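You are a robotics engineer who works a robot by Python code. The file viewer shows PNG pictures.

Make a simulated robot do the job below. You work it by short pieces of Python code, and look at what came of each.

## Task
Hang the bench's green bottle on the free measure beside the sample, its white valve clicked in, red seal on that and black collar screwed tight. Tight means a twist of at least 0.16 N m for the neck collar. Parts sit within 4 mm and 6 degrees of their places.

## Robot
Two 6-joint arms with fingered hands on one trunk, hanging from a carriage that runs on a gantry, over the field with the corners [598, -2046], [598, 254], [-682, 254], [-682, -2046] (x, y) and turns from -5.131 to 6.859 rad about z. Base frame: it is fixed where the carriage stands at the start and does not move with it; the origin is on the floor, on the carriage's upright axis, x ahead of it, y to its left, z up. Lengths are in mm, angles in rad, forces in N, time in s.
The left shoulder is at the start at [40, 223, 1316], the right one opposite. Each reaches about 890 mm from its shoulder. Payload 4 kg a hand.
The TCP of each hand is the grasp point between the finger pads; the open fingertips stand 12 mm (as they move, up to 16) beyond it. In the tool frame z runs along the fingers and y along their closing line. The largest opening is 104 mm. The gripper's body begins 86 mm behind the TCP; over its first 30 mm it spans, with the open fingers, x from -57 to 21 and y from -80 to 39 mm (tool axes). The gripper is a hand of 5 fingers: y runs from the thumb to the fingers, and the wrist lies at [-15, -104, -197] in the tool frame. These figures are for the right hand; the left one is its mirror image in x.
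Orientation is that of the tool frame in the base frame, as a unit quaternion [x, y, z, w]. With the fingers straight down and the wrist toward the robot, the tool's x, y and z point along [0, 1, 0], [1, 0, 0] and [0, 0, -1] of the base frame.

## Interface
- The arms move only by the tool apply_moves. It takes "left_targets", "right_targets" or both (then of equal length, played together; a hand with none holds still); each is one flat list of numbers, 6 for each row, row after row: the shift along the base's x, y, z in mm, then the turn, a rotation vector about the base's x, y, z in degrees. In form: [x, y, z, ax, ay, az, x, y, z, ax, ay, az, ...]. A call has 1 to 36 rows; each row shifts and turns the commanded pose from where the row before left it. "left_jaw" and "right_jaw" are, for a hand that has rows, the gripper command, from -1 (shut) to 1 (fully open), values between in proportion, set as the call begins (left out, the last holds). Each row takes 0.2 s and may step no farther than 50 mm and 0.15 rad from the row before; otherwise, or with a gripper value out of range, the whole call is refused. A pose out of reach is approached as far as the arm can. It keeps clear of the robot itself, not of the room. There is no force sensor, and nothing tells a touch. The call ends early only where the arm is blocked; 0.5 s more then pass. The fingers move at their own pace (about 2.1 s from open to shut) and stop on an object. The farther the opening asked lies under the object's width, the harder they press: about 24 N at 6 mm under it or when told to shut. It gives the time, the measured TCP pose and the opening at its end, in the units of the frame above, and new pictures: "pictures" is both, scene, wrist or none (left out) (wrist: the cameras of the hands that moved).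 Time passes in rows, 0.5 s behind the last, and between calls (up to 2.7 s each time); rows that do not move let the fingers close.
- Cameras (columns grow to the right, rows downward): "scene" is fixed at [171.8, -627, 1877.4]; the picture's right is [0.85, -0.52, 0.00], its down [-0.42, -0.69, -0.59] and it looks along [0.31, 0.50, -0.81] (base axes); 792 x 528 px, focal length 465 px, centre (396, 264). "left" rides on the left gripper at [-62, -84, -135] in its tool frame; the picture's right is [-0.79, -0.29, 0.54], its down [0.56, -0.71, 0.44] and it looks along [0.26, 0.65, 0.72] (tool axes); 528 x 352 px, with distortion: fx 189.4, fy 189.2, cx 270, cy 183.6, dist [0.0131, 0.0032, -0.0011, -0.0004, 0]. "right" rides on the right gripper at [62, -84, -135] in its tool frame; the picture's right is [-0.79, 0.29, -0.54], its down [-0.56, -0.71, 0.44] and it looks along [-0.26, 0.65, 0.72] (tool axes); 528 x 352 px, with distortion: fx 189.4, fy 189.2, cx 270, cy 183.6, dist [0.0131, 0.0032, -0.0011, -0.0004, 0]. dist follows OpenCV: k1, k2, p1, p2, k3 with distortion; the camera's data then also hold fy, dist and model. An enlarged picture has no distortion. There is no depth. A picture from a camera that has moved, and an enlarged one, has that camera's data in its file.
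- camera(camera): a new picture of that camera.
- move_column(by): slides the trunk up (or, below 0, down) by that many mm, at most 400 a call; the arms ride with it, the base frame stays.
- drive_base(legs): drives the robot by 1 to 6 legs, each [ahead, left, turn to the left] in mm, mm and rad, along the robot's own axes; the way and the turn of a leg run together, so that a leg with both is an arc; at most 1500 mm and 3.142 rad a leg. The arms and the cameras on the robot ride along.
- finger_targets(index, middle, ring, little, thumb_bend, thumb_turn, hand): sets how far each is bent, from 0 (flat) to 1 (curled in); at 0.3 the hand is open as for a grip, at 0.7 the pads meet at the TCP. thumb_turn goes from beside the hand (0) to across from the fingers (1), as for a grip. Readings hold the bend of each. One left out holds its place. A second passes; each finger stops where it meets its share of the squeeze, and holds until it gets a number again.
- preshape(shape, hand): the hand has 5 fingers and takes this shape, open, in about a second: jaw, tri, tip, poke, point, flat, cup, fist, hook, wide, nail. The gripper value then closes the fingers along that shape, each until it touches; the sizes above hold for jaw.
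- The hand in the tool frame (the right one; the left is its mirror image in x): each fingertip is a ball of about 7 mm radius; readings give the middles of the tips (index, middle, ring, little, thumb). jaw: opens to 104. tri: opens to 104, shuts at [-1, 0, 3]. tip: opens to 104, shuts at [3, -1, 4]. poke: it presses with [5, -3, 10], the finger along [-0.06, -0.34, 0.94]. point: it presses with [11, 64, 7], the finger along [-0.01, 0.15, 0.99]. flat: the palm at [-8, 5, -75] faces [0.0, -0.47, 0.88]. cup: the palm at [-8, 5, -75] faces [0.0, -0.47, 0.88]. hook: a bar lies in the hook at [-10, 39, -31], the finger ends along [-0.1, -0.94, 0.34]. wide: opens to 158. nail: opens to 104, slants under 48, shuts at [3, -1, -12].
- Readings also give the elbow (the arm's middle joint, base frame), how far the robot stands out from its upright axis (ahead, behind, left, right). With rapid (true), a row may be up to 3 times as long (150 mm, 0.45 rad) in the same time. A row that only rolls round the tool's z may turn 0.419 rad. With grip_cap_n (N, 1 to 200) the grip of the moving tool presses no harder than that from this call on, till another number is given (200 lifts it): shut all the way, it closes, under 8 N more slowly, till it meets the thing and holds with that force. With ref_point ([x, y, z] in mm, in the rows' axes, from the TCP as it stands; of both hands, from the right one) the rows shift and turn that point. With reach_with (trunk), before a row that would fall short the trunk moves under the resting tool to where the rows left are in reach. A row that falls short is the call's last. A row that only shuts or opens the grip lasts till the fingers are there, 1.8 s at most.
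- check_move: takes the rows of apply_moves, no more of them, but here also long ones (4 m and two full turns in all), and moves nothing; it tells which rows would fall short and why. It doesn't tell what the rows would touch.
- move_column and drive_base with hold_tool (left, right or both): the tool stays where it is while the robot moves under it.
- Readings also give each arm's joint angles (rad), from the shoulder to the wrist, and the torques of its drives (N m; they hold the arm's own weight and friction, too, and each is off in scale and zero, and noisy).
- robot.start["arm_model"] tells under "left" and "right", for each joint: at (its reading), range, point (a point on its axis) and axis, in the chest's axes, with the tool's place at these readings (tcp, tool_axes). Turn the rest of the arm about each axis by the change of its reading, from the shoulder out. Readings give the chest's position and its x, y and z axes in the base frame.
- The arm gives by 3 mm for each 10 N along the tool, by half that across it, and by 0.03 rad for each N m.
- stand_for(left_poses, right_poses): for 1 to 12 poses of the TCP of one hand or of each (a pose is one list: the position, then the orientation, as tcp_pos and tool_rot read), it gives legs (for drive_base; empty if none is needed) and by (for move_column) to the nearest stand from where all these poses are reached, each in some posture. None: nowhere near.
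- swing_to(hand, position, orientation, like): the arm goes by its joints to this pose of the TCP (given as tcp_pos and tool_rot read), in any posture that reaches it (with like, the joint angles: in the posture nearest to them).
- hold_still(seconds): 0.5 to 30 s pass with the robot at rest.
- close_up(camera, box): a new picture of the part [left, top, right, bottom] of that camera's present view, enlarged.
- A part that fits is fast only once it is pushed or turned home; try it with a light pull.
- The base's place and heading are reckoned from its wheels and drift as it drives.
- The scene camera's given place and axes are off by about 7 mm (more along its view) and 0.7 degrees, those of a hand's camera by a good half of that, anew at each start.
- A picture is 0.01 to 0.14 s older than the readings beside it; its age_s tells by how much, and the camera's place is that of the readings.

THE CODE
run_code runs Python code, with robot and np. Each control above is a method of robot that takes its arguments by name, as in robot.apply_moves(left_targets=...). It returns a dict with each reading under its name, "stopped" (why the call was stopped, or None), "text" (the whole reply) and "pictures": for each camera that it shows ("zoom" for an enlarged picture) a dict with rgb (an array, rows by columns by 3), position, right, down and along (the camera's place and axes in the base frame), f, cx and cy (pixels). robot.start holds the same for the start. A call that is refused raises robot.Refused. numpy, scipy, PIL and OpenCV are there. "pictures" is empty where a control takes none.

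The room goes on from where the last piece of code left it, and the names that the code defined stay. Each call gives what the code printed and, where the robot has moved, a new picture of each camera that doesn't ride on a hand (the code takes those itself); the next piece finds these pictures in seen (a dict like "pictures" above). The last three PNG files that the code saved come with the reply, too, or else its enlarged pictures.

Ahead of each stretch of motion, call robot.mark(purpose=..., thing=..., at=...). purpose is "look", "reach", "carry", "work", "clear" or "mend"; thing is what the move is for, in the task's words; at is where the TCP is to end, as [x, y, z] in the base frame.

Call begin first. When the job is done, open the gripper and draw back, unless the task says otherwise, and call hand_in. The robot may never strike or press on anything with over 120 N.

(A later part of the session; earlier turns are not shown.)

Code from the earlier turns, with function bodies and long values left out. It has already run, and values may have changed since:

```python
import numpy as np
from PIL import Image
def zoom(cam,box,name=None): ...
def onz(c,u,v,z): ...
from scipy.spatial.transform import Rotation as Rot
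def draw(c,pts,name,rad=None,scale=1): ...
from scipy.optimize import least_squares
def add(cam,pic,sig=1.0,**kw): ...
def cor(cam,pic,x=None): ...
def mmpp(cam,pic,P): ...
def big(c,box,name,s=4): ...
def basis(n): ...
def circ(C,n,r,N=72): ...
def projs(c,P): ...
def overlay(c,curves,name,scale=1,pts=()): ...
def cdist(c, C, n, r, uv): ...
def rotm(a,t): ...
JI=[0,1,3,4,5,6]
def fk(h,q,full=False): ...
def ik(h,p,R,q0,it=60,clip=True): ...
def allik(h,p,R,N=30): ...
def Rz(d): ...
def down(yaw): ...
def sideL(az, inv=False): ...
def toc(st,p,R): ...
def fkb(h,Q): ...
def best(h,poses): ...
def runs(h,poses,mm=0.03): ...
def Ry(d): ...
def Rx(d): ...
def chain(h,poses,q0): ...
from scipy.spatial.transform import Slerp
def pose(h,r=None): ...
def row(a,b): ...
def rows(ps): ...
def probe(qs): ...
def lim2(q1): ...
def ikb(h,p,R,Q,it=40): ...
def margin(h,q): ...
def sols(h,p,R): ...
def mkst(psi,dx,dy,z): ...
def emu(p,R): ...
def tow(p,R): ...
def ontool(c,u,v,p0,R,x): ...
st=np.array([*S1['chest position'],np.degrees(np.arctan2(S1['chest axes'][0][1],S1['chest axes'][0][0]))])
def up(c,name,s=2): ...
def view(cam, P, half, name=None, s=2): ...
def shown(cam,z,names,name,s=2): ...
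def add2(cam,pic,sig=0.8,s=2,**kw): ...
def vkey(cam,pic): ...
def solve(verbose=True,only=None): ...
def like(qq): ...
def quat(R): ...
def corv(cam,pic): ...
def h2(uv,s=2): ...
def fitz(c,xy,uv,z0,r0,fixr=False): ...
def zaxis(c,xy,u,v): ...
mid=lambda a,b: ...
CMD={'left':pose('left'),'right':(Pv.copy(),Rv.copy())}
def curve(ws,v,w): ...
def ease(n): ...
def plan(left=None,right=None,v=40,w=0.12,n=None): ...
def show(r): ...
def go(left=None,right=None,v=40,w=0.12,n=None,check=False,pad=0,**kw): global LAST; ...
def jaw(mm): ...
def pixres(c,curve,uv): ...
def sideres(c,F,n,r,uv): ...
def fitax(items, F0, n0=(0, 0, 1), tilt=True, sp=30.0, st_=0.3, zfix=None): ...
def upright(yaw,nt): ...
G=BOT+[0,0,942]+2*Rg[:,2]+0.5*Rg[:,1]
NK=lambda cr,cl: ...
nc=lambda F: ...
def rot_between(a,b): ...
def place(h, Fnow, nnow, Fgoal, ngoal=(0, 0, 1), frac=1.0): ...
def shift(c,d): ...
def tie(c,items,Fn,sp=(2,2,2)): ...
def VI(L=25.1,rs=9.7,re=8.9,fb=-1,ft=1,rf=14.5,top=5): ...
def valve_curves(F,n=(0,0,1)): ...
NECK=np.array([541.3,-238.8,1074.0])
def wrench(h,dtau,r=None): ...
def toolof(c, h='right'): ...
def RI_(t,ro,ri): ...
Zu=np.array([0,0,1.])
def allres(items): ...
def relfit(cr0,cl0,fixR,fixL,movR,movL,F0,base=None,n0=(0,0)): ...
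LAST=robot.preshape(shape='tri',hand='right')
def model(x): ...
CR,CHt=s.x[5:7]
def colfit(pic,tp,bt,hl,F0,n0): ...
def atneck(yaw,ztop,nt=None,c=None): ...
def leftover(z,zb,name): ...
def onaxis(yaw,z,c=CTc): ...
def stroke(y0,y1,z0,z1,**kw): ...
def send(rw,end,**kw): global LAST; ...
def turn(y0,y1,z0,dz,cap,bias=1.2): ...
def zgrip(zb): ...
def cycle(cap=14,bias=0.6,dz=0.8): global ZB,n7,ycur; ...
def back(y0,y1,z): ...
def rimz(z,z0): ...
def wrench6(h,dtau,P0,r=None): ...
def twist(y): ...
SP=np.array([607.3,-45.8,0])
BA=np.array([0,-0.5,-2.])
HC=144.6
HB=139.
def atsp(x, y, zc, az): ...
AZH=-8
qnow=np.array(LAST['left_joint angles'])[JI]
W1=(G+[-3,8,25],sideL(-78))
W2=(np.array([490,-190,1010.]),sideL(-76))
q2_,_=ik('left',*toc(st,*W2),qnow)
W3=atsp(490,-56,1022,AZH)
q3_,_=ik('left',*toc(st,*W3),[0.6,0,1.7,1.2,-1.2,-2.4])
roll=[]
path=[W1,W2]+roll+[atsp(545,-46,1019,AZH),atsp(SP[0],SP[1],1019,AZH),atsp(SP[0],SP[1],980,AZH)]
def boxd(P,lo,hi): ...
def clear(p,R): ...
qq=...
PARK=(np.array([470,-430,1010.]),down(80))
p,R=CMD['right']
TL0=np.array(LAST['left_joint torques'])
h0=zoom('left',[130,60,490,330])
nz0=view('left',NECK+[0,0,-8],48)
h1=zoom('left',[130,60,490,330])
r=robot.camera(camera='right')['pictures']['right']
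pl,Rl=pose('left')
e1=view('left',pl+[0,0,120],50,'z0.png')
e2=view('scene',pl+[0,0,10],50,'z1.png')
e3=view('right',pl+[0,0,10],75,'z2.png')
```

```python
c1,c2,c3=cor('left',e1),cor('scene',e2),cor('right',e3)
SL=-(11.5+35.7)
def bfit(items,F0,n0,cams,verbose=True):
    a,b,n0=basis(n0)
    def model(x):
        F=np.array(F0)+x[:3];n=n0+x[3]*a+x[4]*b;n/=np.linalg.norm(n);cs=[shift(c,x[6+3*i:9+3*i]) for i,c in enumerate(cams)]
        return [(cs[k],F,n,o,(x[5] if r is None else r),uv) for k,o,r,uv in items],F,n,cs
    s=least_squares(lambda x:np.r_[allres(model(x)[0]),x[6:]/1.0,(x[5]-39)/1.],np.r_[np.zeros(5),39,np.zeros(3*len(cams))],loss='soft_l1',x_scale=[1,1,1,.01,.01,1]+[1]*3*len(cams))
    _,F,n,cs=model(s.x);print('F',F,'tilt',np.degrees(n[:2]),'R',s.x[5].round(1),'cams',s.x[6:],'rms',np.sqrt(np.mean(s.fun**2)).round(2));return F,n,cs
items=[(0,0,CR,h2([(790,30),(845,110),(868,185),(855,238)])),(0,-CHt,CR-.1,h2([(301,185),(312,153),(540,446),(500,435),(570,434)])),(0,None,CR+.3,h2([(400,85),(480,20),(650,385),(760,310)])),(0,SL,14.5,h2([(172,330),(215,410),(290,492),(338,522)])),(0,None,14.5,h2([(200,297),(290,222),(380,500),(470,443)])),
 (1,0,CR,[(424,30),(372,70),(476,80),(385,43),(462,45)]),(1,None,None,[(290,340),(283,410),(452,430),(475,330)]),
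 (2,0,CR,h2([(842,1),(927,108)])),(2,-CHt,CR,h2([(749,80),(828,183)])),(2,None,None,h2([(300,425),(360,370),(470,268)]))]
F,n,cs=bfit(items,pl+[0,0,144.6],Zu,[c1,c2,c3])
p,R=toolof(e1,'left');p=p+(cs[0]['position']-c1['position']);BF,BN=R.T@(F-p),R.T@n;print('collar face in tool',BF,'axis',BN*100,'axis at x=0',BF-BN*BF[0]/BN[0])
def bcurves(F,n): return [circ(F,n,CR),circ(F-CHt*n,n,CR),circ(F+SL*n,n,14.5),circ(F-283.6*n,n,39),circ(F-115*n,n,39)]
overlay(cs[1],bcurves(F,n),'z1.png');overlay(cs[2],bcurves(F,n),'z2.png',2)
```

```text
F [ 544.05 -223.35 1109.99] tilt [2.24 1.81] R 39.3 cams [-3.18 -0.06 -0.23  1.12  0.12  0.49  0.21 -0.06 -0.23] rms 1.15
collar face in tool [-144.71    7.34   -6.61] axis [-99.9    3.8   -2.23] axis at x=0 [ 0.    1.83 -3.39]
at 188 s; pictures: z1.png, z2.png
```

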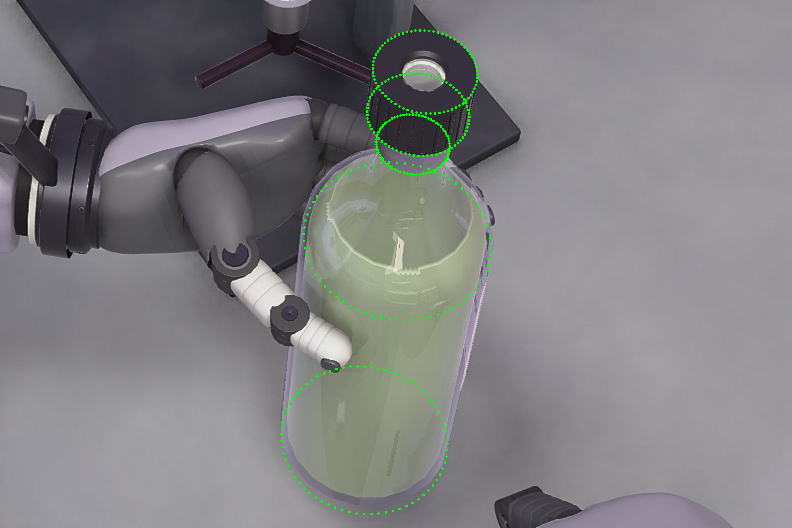

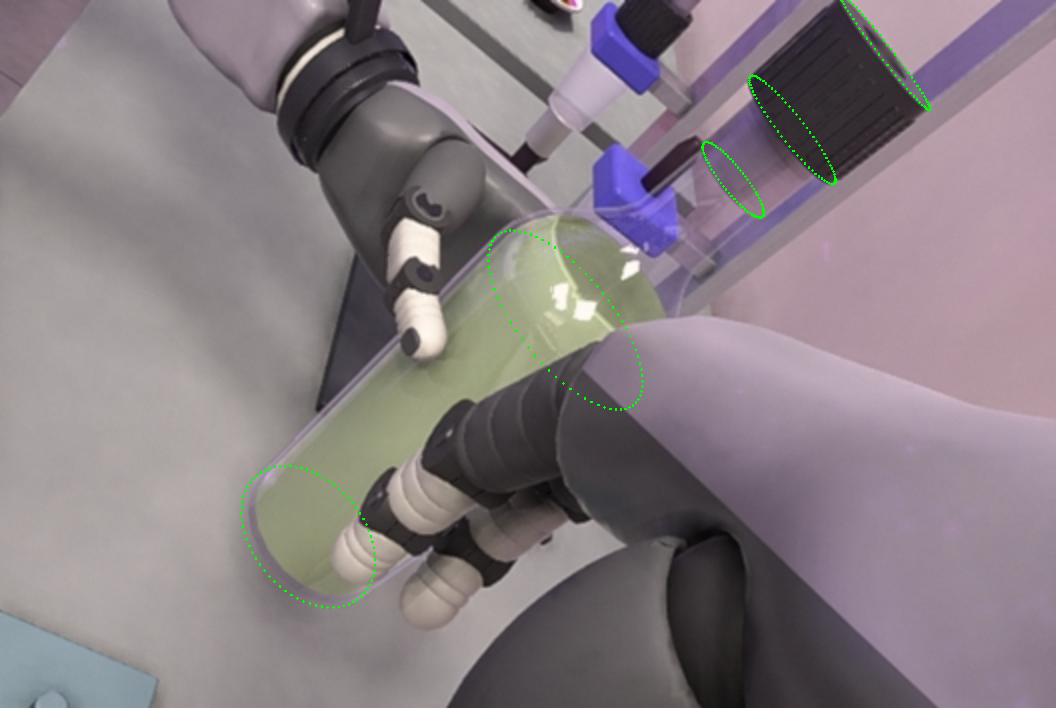

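```python
W2=(np.array([490,-182,1012.]),sideL(-77))
go(left=[W2]+roll[:3],v=30,w=0.12)
print(LAST['left_fingertips'],LAST['left_joint torques'])
h2_=zoom('left',[130,60,490,330])
def anag(a,b,name): Image.fromarray(np.dstack([a['rgb'].mean(2),b['rgb'].mean(2),b['rgb'].mean(2)]).astype(np.uint8)).resize((1056,708)).save(name)
anag(h1,h2_,'z1.png');up(h2_,'z0.png')
```

```text
left at [ 424.7 -142.  1049.2] err [ 2.62  1.29 -0.59] rot err [-0.25  0.42  0.11] open 69.9 q [ 0.25 -0.07  1.86  1.21 -1.1  -0.57]
right at [ 470.2 -427.3 1008. ] err [ 0.2  2.7 -2. ] rot err [0.01 0.11 0.24] open 80.0 q [ 0.5   0.52  1.49 -2.05  1.68  2.16]
t 191.2 stopped None chest [-107.8, -322.6, 1315.1]
[[-9.6, 41.0, 3.7], [10.1, 43.2, 3.5], [29.7, 41.7, 0.7], [51.1, 39.6, -12.5], [0.4, -43.1, 2.0]] [20.7, -4.01, -0.31, 12.48, 2.44, 2.48, 0.12]
at 191 s; pictures: scene, z1.png, z0.png
```

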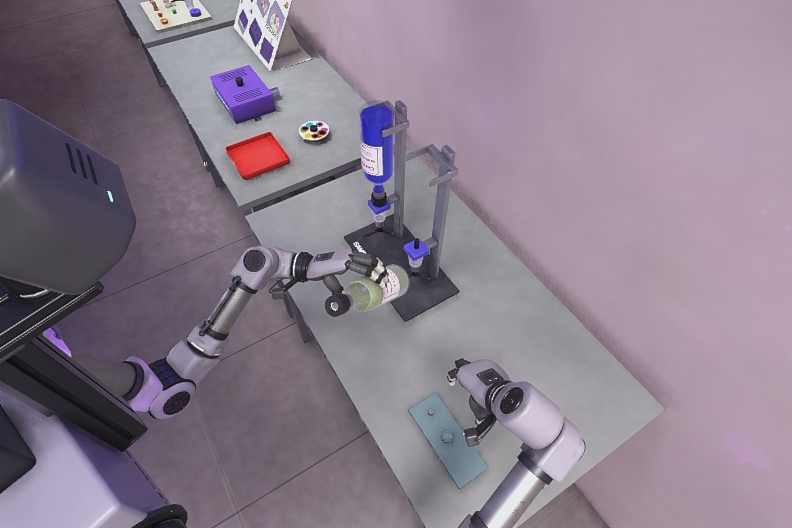

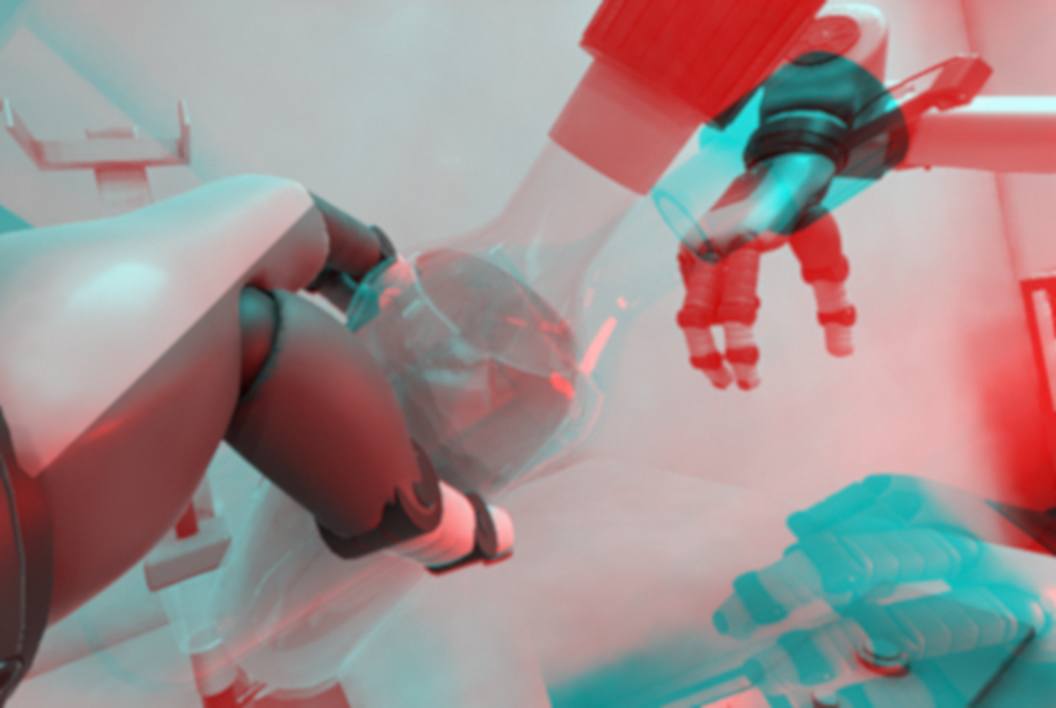

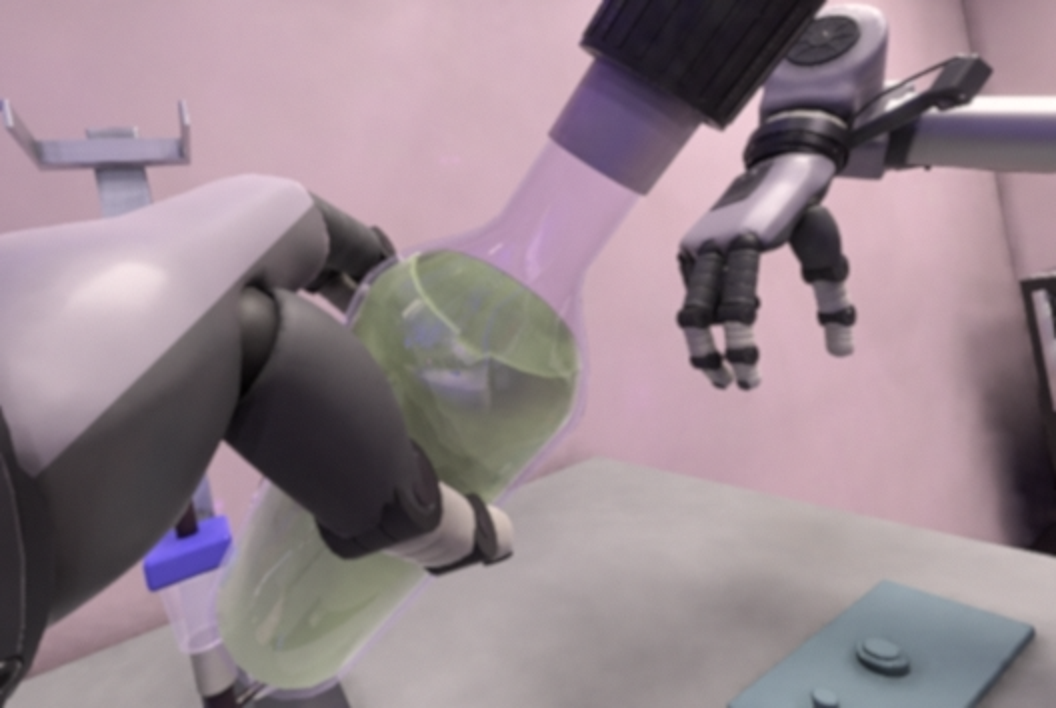

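```python
pl,Rl=pose('left')
e1=zoom('left',[170,0,500,220]);up(e1,'z0.png');e2=view('scene',pl+[0,0,0],50,'z1.png');e3=view('right',pl+[0,0,10],90,'z2.png');print(pl,Rl)
```

```text
[ 424.7 -142.  1049.2] [[ 0.61  0.65  0.45]
 [ 0.69 -0.15 -0.71]
 [-0.39  0.75 -0.54]]
at 191 s; pictures: z0.png, z1.png, z2.png
```

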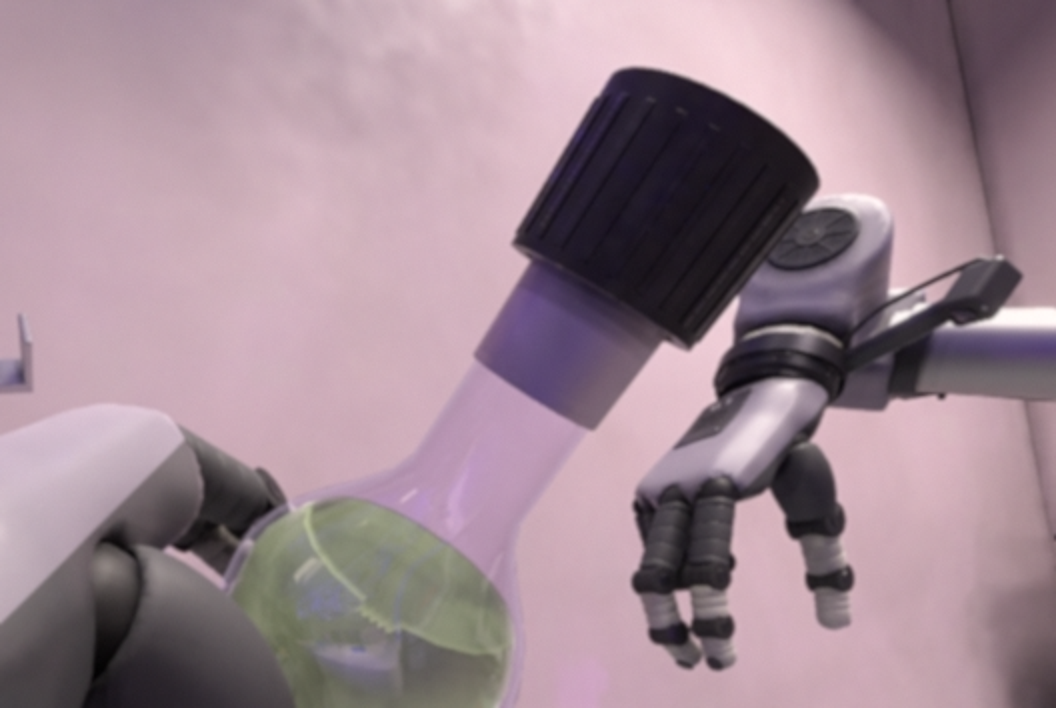

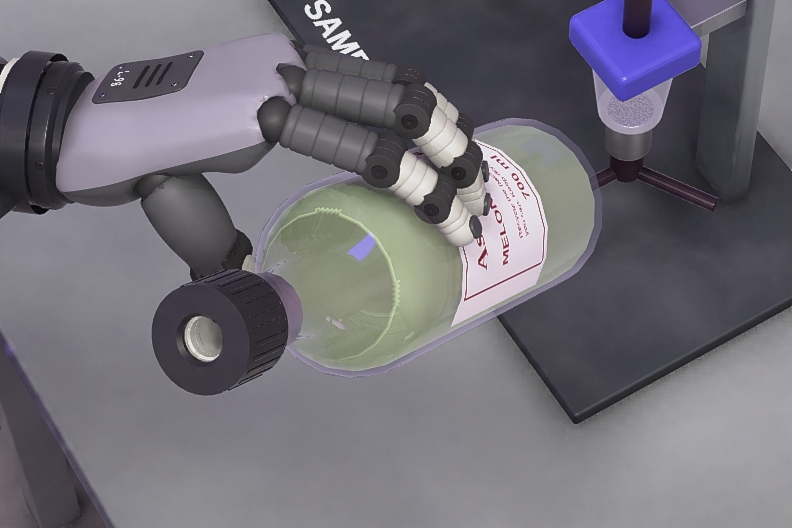

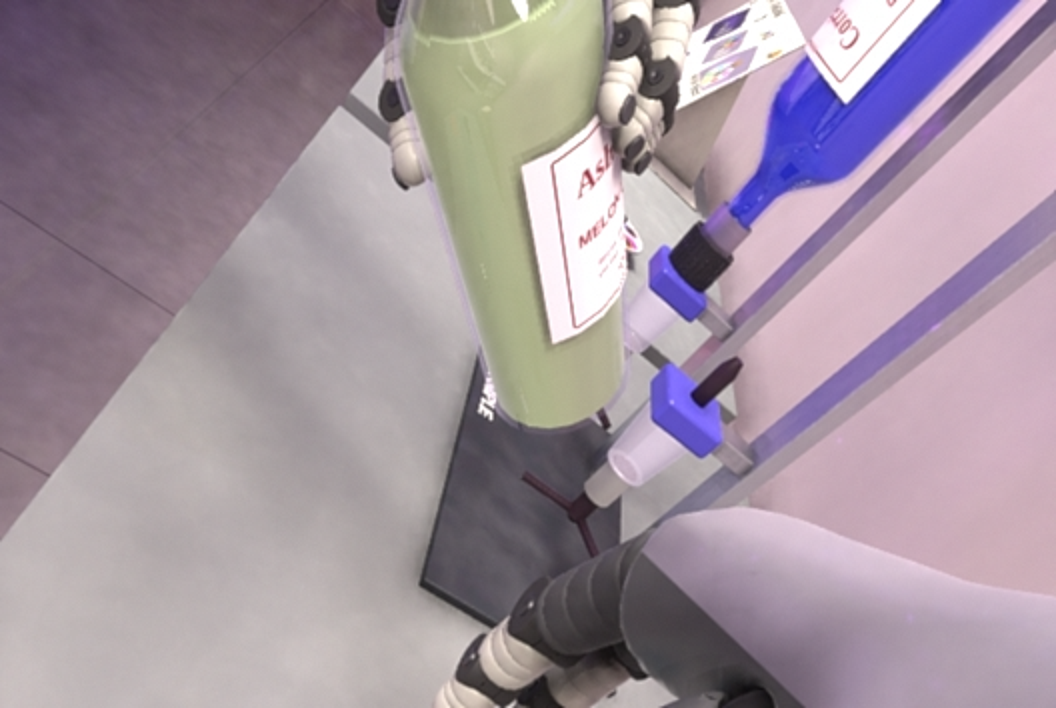

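```python
c1,c2,c3=cor('left',e1),cor('scene',e2),cor('right',e3)
items=[(0,0,CR,h2([(635,67),(720,95),(790,142),(819,182)])),(0,-CHt,CR-.1,h2([(513,244),(688,348)])),(0,None,CR+.3,h2([(570,145),(760,262)])),(0,SL,14.5,h2([(475,355),(594,430)])),(0,None,14.5,h2([(500,312),(630,378)])),
 (1,0,CR,[(152,335),(200,280),(205,395),(252,340),(165,298),(168,377)]),(1,None,None,[(430,350),(540,297),(330,177)]),
 (2,None,None,h2([(430,175),(470,320),(625,330),(605,60)]))]
Fg=onz(c2,202,337,1125)
F,n,cs=bfit(items,Fg,(Fg-pl),[c1,c2,c3])
p,R=toolof(e1,'left');p=p+(cs[0]['position']-c1['position']);BF,BN=R.T@(F-p),R.T@n;print('collar face in tool',BF,'axis',BN*100,'axis at x=0',BF-BN*BF[0]/BN[0],'dist',np.linalg.norm(BF),'world axis',n,'base',F-280*n)
overlay(cs[1],bcurves(F,n),'z1.png');overlay(cs[2],bcurves(F,n),'z2.png',2)
```

```text
F [ 325.22 -185.64 1143.99] tilt [-39.09 -18.83] R 38.0 cams [-2.46  0.14  0.01  0.91  0.52 -0.03  0.26 -0.76  0.02] rms 1.77
collar face in tool [-126.05   14.88  -63.13] axis [-89.92   9.34 -42.74] axis at x=0 [ 0.    1.78 -3.22] dist 141.7601344489124 world axis [-0.68 -0.33  0.65] base [516.26 -93.61 961.15]
at 191 s; pictures: z1.png, z2.png
```

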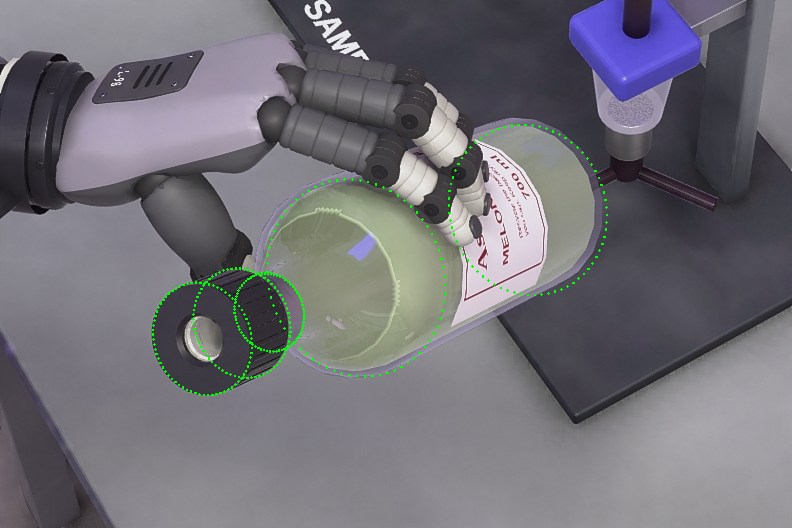

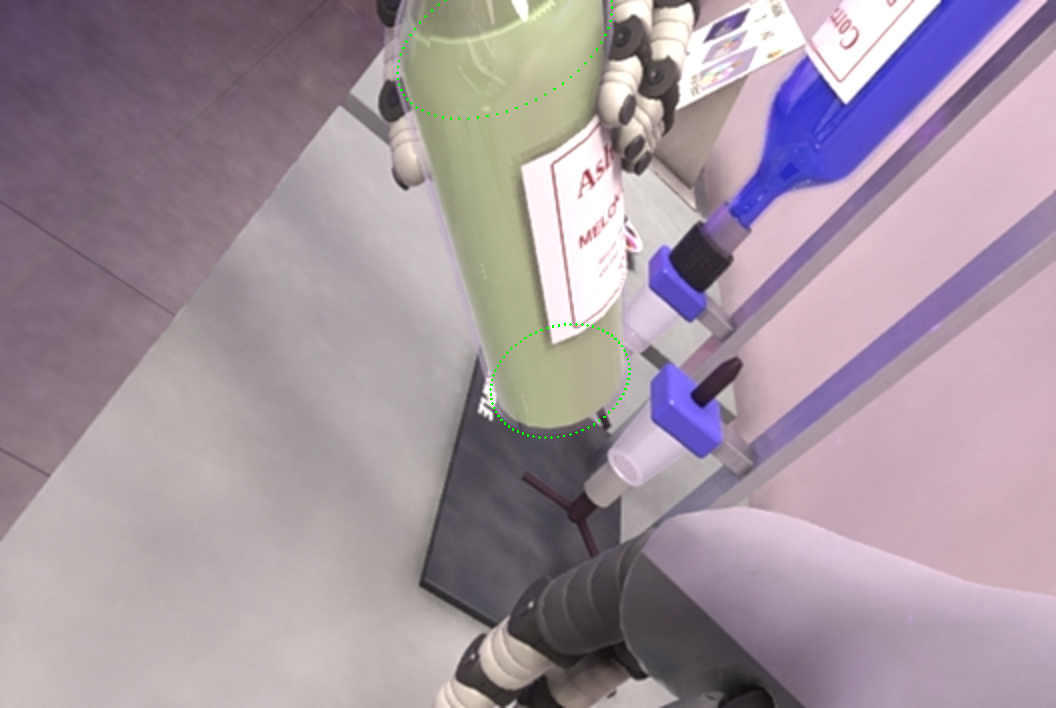

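```python
BP=BF-BN*(BF@BN)     # axis point nearest the TCP
def Lvert(az,bn,up=1):
    R=sideL(az,up<0);return rot_between(R@bn,np.array([0,0,up*1.]))@R
PUT=np.array([440,-170,0.])
for az in (-80,-70,-60,-50):
    R=Lvert(az,BN);print(az,'put',sols('left',PUT+[0,0,944]-R@BP,R),'regrip',sols('left',PUT+[0,0,910]+2*sideL(az)[:,2],sideL(az)))
R=rot_between(n,Zu)@Rl;print('minimal turn gives az',np.degrees(np.arctan2(R[1,2],R[0,2])))
def rolled(az,phi): return sideL(az)@Rot.from_euler('z',phi,degrees=True).as_matrix()
print(rolled(-60,90)[:,1],rolled(-60,-90)[:,1])
```

```text
-80 put [([0.28, -0.19, 1.58, 0.9, -1.14, 0.13], 0.01), ([0.31, -0.05, 1.19, -1.92, 0.98, 2.9], 0.1)] regrip [([0.34, -0.06, 1.18, 1.55, -1.02, -0.06], 0.15), ([0.39, -0.08, 0.7, -1.35, 1.05, 2.58], 0.13)]
-70 put [] regrip [([0.22, -0.11, 1.34, 1.47, -0.85, -0.01], 0.09), ([0.26, -0.12, 0.88, -1.32, 0.87, 2.58], 0.08)]
-60 put [] regrip [([0.12, -0.18, 1.46, 1.38, -0.68, 0.02], 0.01), ([0.16, -0.19, 1.01, -1.26, 0.69, 2.51], 0.0)]
-50 put [] regrip []
minimal turn gives az -86.36058939669012
[0. 0. 1.] [ 0.  0. -1.]
at 191 s; pictures: none, as the robot has not moved
```

```python
PUT=np.array([455,-130,0.])
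for az in (-86,-80,-74):
    R=Lvert(az,BN);print(az,'put',sols('left',PUT+[0,0,944]-R@BP,R),'hover',sols('left',PUT+[0,0,965]-R@BP,R),'regrip',sols('left',PUT+[0,0,910]+2*sideL(az)[:,2],sideL(az)))
HC=283.6-108;HB=108.
def rollpath(a0,a1,P0,P1,bulge):
    out=[]
    for f in np.linspace(0,1,10): out.append((np.array(P0)*(1-f)+np.array(P1)*f+np.sin(np.pi*f)*np.array(bulge),rolled(a0+(a1-a0)*f,180*f)))
    return out
qq=np.array([0.3,-0.06,1.3,1.5,-1.0,0])
for p,R in rollpath(-74,-36,[445,-130,1000],[440,-85,1198],[-25,0,10]):
    qq,ok=ik('left',*toc(st,p,R),qq,clip=False);c_,a,b=clear(p,R);print(np.round(p),'m',round(margin('left',qq),2),ok,qq,c_,np.round(a),np.round(b))
st_old=st.copy()
for fw,lf,tn in ((110,0,0),(140,0,0),(140,0,-8),(120,20,-12),(160,20,-12)):
    st=st_old.copy();st[:3]+=Rz(st[3])@[fw,lf,0];st[3]+=tn
    print(fw,lf,tn,[(zc,[s for s in sols('left',*atsp(SP[0],SP[1],zc,-38)) if s[0][4]<0]) for zc in (1018,982)])
st=st_old.copy()
```

```text
-86 put [([0.42, -0.06, 1.39, 1.09, -1.2, 0.04], 0.16), ([0.46, 0.03, 0.96, -1.79, 1.09, 2.77], 0.23)] hover [([0.42, -0.06, 1.45, 1.06, -1.23, 0.1], 0.16), ([0.46, 0.03, 1.04, -1.82, 1.11, 2.84], 0.16)] regrip [([0.56, 0.03, 0.84, 1.67, -1.17, -0.19], 0.3), ([0.66, -0.01, 0.25, -1.3, 1.23, 2.43], 0.22)]
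-80 put [([0.36, -0.09, 1.48, 1.0, -1.12, 0.11], 0.12), ([0.39, 0.02, 1.07, -1.83, 1.0, 2.85], 0.15)] hover [([0.36, -0.1, 1.54, 0.97, -1.15, 0.17], 0.11), ([0.39, 0.02, 1.14, -1.86, 1.02, 2.92], 0.08)] regrip [([0.45, 0.01, 1.02, 1.64, -1.06, -0.12], 0.24), ([0.51, -0.02, 0.51, -1.29, 1.11, 2.52], 0.23)]
-74 put [([0.3, -0.13, 1.56, 0.9, -1.05, 0.18], 0.07), ([0.32, 0.0, 1.17, -1.88, 0.9, 2.92], 0.08)] hover [([0.3, -0.14, 1.61, 0.87, -1.08, 0.24], 0.06)] regrip [([0.36, -0.01, 1.16, 1.6, -0.94, -0.07], 0.2), ([0.41, -0.04, 0.68, -1.26, 0.99, 2.55], 0.17)]
[ 445. -130. 1000.] m 0.17 True [ 0.27 -0.04  1.57  1.35 -0.97  0.32] {'meas': 77, 'blk': 110, 'post': 188, 'fork': 148, 'samp': 206, 'table': 47} [ 444. -128. 1161.] [ 444. -128.  897.]
[ 436. -125. 1025.] m 0.21 True [ 0.24  0.01  1.58  1.64 -0.87 -0.13] {'meas': 59, 'blk': 82, 'post': 161, 'fork': 201, 'samp': 179, 'table': 78} [ 383. -142. 1176.] [ 468. -111.  928.]
[ 428. -120. 1050.] m 0.25 True [ 0.25  0.05  1.54  1.96 -0.89 -0.62] {'meas': 70, 'blk': 58, 'post': 138, 'fork': 205, 'samp': 153, 'table': 121} [ 333. -161. 1173.] [487. -91. 971.]
[ 422. -115. 1075.] m 0.29 True [ 0.29  0.09  1.48  2.19 -0.99 -1.06] {'meas': 109, 'blk': 44, 'post': 124, 'fork': 186, 'samp': 129, 'table': 172} [ 298. -180. 1155.] [ 499.  -71. 1023.]
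[ 418. -110. 1098.] m 0.33 True [ 0.36  0.12  1.43  2.29 -1.13 -1.41] {'meas': 161, 'blk': 64, 'post': 120, 'fork': 136, 'samp': 112, 'table': 229} [ 284. -194. 1125.] [ 502.  -53. 1079.]
[ 418. -105. 1120.] m 0.37 True [ 0.42  0.15  1.41  2.3  -1.26 -1.69] {'meas': 218, 'blk': 110, 'post': 125, 'fork': 94, 'samp': 104, 'table': 260} [ 290. -199. 1091.] [ 497.  -42. 1137.]
[ 420. -100. 1141.] m 0.42 True [ 0.49  0.17  1.42  2.24 -1.36 -1.92] {'meas': 247, 'blk': 160, 'post': 137, 'fork': 75, 'samp': 108, 'table': 228} [ 314. -190. 1060.] [ 486.  -39. 1192.]
[ 425.  -95. 1160.] m 0.47 True [ 0.55  0.19  1.48  2.13 -1.43 -2.1 ] {'meas': 243, 'blk': 175, 'post': 152, 'fork': 84, 'samp': 122, 'table': 206} [ 352. -167. 1037.] [ 470.  -46. 1239.]
[ 432.  -90. 1179.] m 0.49 True [ 0.61  0.2   1.57  1.97 -1.49 -2.26] {'meas': 197, 'blk': 166, 'post': 170, 'fork': 104, 'samp': 145, 'table': 197} [ 395. -130. 1028.] [ 454.  -61. 1276.]
[ 440.  -85. 1198.] m 0.46 True [ 0.65  0.19  1.68  1.76 -1.55 -2.38] {'meas': 171, 'blk': 125, 'post': 185, 'fork': 116, 'samp': 171, 'table': 206} [ 439.  -83. 1037.] [ 439.  -83. 1301.]
110 0 0 [(1018, [([0.86, 0.12, 1.3, 1.7, -1.63, -2.56], 0.38)]), (982, [([0.82, 0.11, 1.24, 1.69, -1.64, -2.64], 0.36)])]
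140 0 0 [(1018, [([0.76, 0.13, 1.48, 1.72, -1.61, -2.47], 0.4)]), (982, [([0.72, 0.13, 1.43, 1.72, -1.62, -2.56], 0.39)])]
140 0 -8 [(1018, [([0.65, 0.37, 1.63, 1.87, -1.47, -2.44], 0.54)]), (982, [([0.6, 0.36, 1.58, 1.86, -1.48, -2.52], 0.48)])]
120 20 -12 [(1018, [([0.65, 0.42, 1.61, 1.88, -1.42, -2.45], 0.55)]), (982, [([0.6, 0.41, 1.56, 1.88, -1.43, -2.54], 0.46)])]
160 20 -12 [(1018, [([0.53, 0.47, 1.8, 1.91, -1.34, -2.39], 0.61)]), (982, [([0.48, 0.46, 1.75, 1.91, -1.35, -2.48], 0.52)])]
at 191 s; pictures: none, as the robot has not moved
```

```python
RU=Lvert(-82,BN);HP=(PUT+[0,0,965]-RU@BP,RU)
sl=Slerp([0,1],Rot.from_matrix([CMD['left'][1],RU]))
robot.mark(purpose='mend',thing='green bottle',at=(HP[0]-[0,0,21]).tolist())
go(left=[([436,-136,1025],sl(.6).as_matrix()),(HP[0]+[-2,0,15],sl(.95).as_matrix()),HP],v=25,w=0.11)
print(LAST['left_fingertips'])
pl,Rl=pose('left')
e1=zoom('left',[170,0,500,220]);up(e1,'z0.png');e2=view('scene',pl+[0,0,0],52,'z1.png');e3=view('right',pl+[0,0,0],100,'z2.png')
```

```text
left at [ 453.  -131.1  964.4] err [-0.71  1.98 -0.6 ] rot err [ 0.31 -0.44 -0.03] open 69.9 q [ 0.38 -0.08  1.51  1.01 -1.17  0.14]
right at [ 470.3 -427.3 1008. ] err [ 0.3  2.7 -2. ] rot err [0.01 0.11 0.24] open 80.0 q [ 0.5   0.52  1.49 -2.05  1.68  2.16]
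t 193.8 stopped None chest [-107.7, -322.6, 1315.1]
[[-9.2, 42.4, 4.3], [10.3, 44.8, 4.2], [30.8, 42.7, -0.3], [51.1, 39.6, -12.5], [1.4, -43.4, 3.0]]
at 194 s; pictures: scene, z0.png, z1.png, z2.png
```

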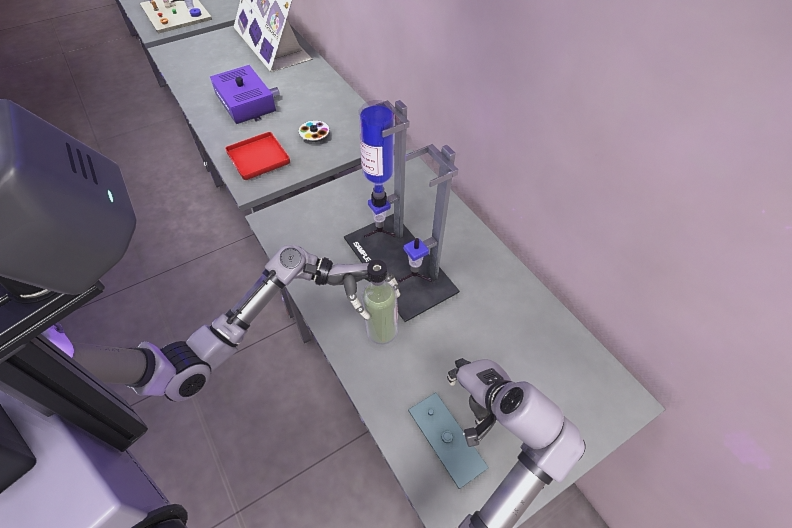

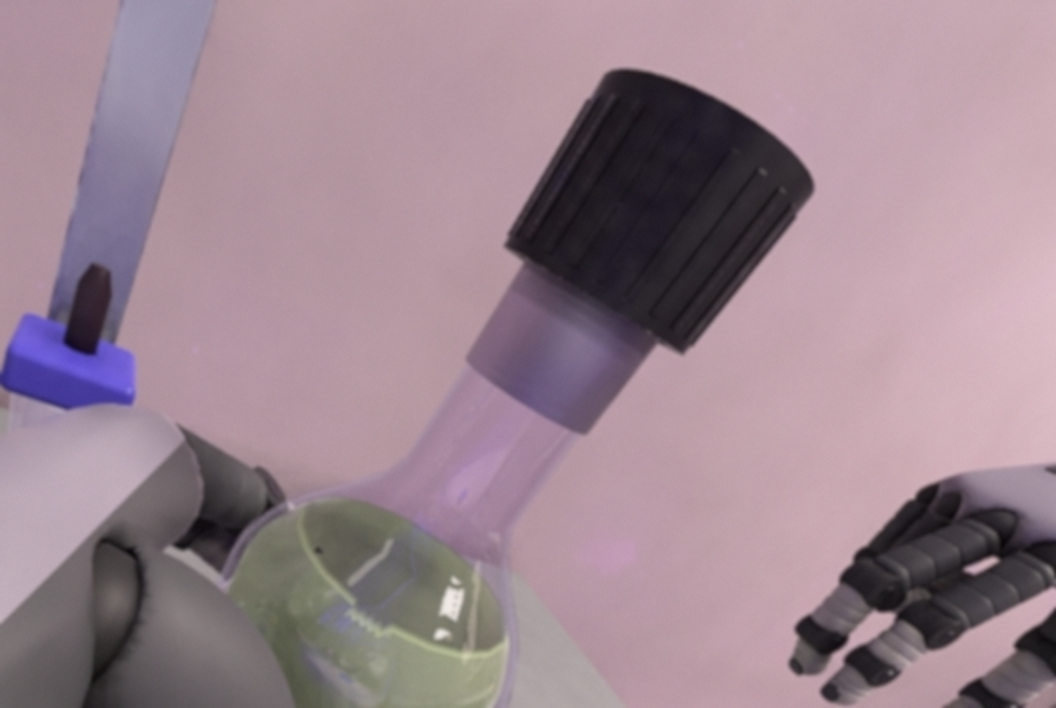

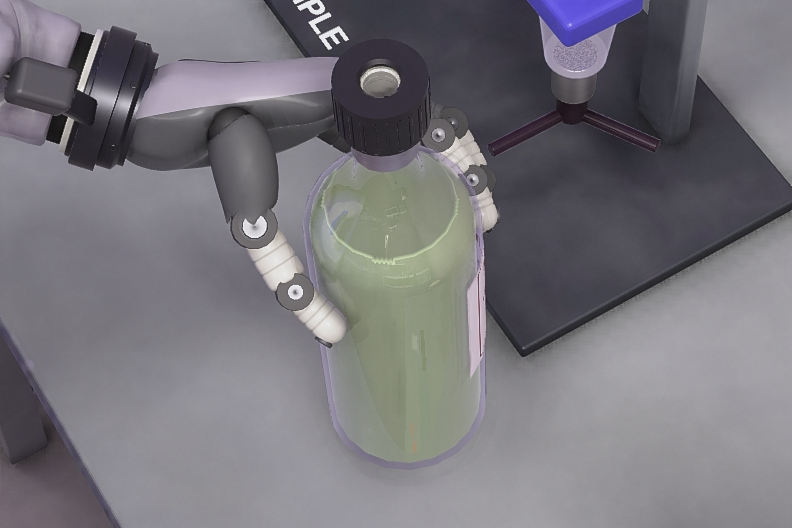

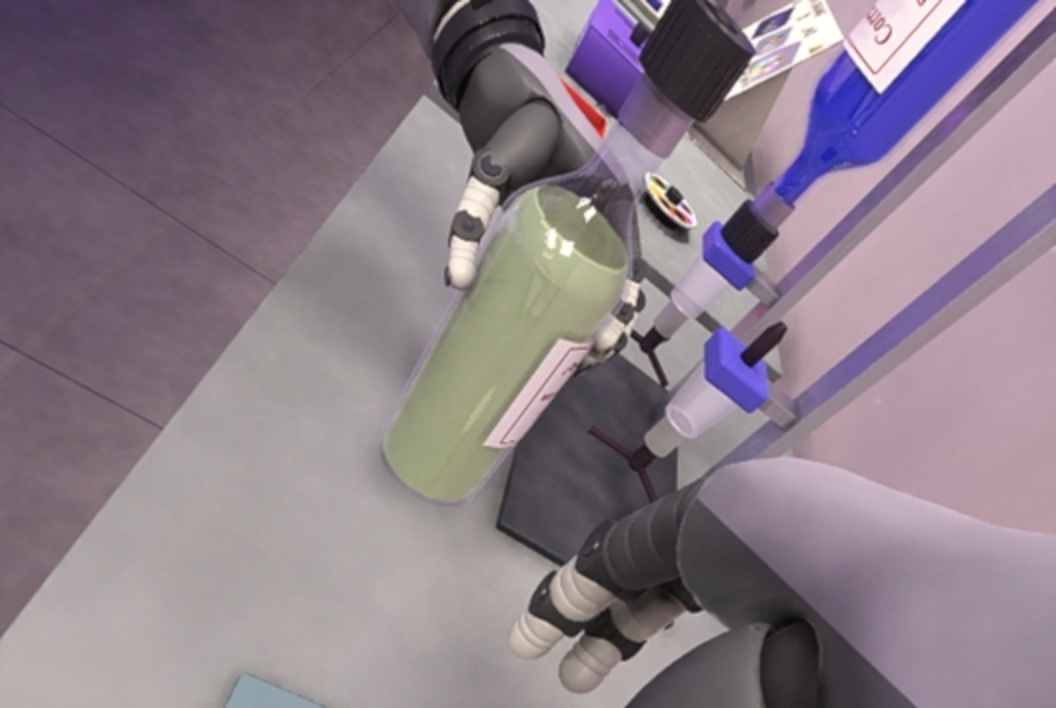

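```python
c1,c2,c3=cor('left',e1),cor('scene',e2),cor('right',e3)
items=[(0,0,CR,h2([(628,69),(715,98),(785,145),(814,186)])),(0,-CHt,CR-.1,h2([(505,246),(682,352)])),(0,None,CR+.3,h2([(562,147),(752,268)])),(0,SL,14.5,h2([(467,360),(584,435)])),(0,None,14.5,h2([(493,316),(622,381)])),
 (1,0,CR,[(381,39),(331,80),(429,80),(345,51),(415,51)]),(1,None,None,[(311,290),(327,400),(485,400),(480,240)]),
 (2,-CHt,CR,h2([(641,58),(705,122)])),(2,None,None,h2([(455,312),(400,405),(490,476),(600,335)]))]
F,n,cs=bfit(items,PUT+[0,0,1107],Zu,[c1,c2,c3])
p,R=toolof(e1,'left');p=p+(cs[0]['position']-c1['position']);BF,BN=R.T@(F-p),R.T@n;print('collar face in tool',BF,'axis',BN*100,'axis at x=0',BF-BN*BF[0]/BN[0],'dist',np.linalg.norm(BF),'base',F-283.6*n)
overlay(cs[1],bcurves(F,n),'z1.png');overlay(cs[2],bcurves(F,n),'z2.png',2)
```

```text
F [ 452.36 -126.61 1104.19] tilt [-1.84 -0.54] R 39.1 cams [-1.73  0.91  0.16  2.74 -0.25 -0.04 -0.07 -0.48 -0.12] rms 1.18
collar face in tool [-124.59   13.37  -64.35] axis [-90.06   7.19 -42.86] axis at x=0 [ 0.    3.42 -5.06] dist 140.86530081483397 base [ 461.47 -123.91  820.75]
at 194 s; pictures: z1.png, z2.png
```

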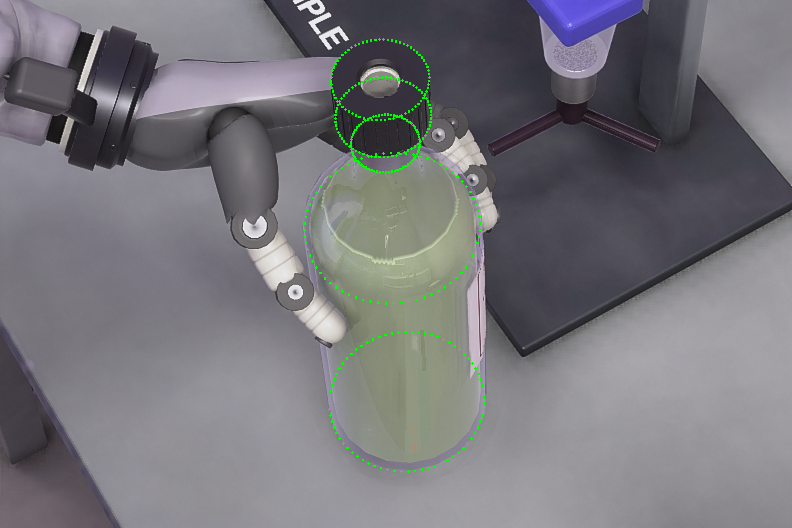

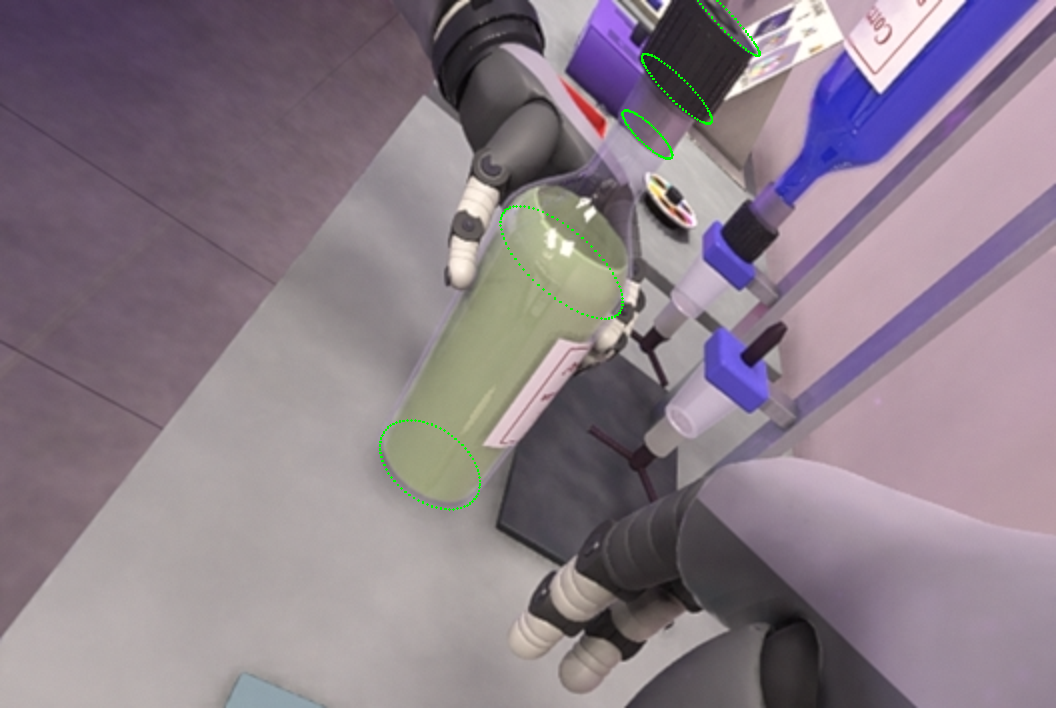

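```python
mid=F-141*n
w=place('left',mid,n,np.array([456,-127,1085.6-141+5]));w2=(w[0]-[0,0,7.5],w[1])
robot.mark(purpose='mend',thing='green bottle',at=w2[0].tolist());TL1=np.array(LAST['left_joint torques'])
go(left=[w,w2],v=6);print(wrench('left',np.array(LAST['left_joint torques'])-TL1))
e2=view('scene',[456,-127,950],52);overlay(shift(cor('scene',e2),[2,0,0]),bcurves(np.array([456,-127,1085.6]),Zu),'z1.png')
```

```text
left at [ 455.2 -134.3  946.6] err [2.32 0.5  2.59] rot err [ 0.08 -0.28 -0.01] open 69.8 q [ 0.39 -0.08  1.45  1.02 -1.16  0.13]
right at [ 470.5 -427.4 1008.1] err [ 0.5  2.6 -1.9] rot err [0.01 0.11 0.24] open 80.0 q [ 0.5   0.52  1.49 -2.05  1.68  2.16]
t 195.3 stopped None chest [-107.5, -322.7, 1315.2]
[ 0.52 -1.89  5.52]
at 195 s; pictures: scene, z1.png
```

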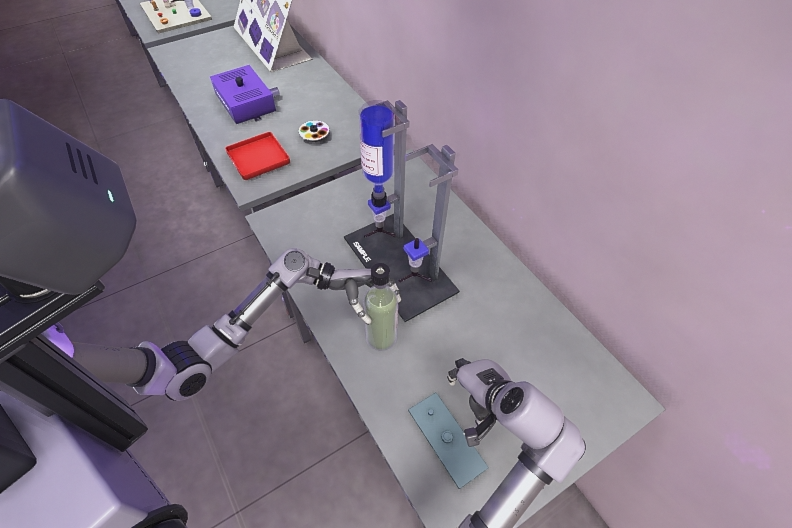

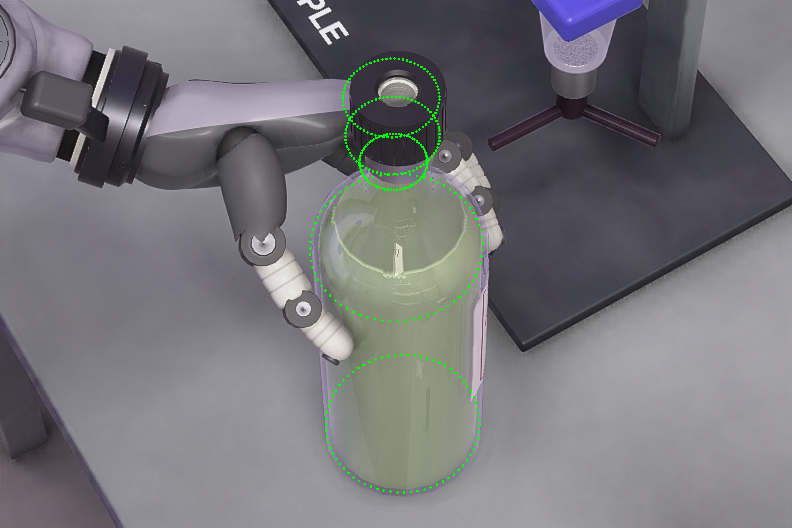

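```python
go(left=[CMD['left']],n=1,left_jaw=1)
e2=view('scene',[456,-127,950],52);e3=view('right',[456,-127,960],105);e1=zoom('left',[170,0,500,220]);up(e1,'z0.png');Image.fromarray(e2['rgb']).save('z1.png');up(e3,'z2.png')
```

```text
left at [ 453.  -133.9  944.4] err [0.12 0.9  0.39] rot err [-0.09  0.3  -0.  ] open 97.2 q [ 0.38 -0.08  1.46  1.02 -1.17  0.13]
right at [ 471.5 -427.3 1008.2] err [ 1.5  2.7 -1.8] rot err [0.01 0.11 0.24] open 80.0 q [ 0.5   0.52  1.49 -2.05  1.68  2.16]
t 201.3 stopped None chest [-107.0, -321.3, 1316.0]
at 202 s; pictures: scene, z0.png, z1.png, z2.png
```

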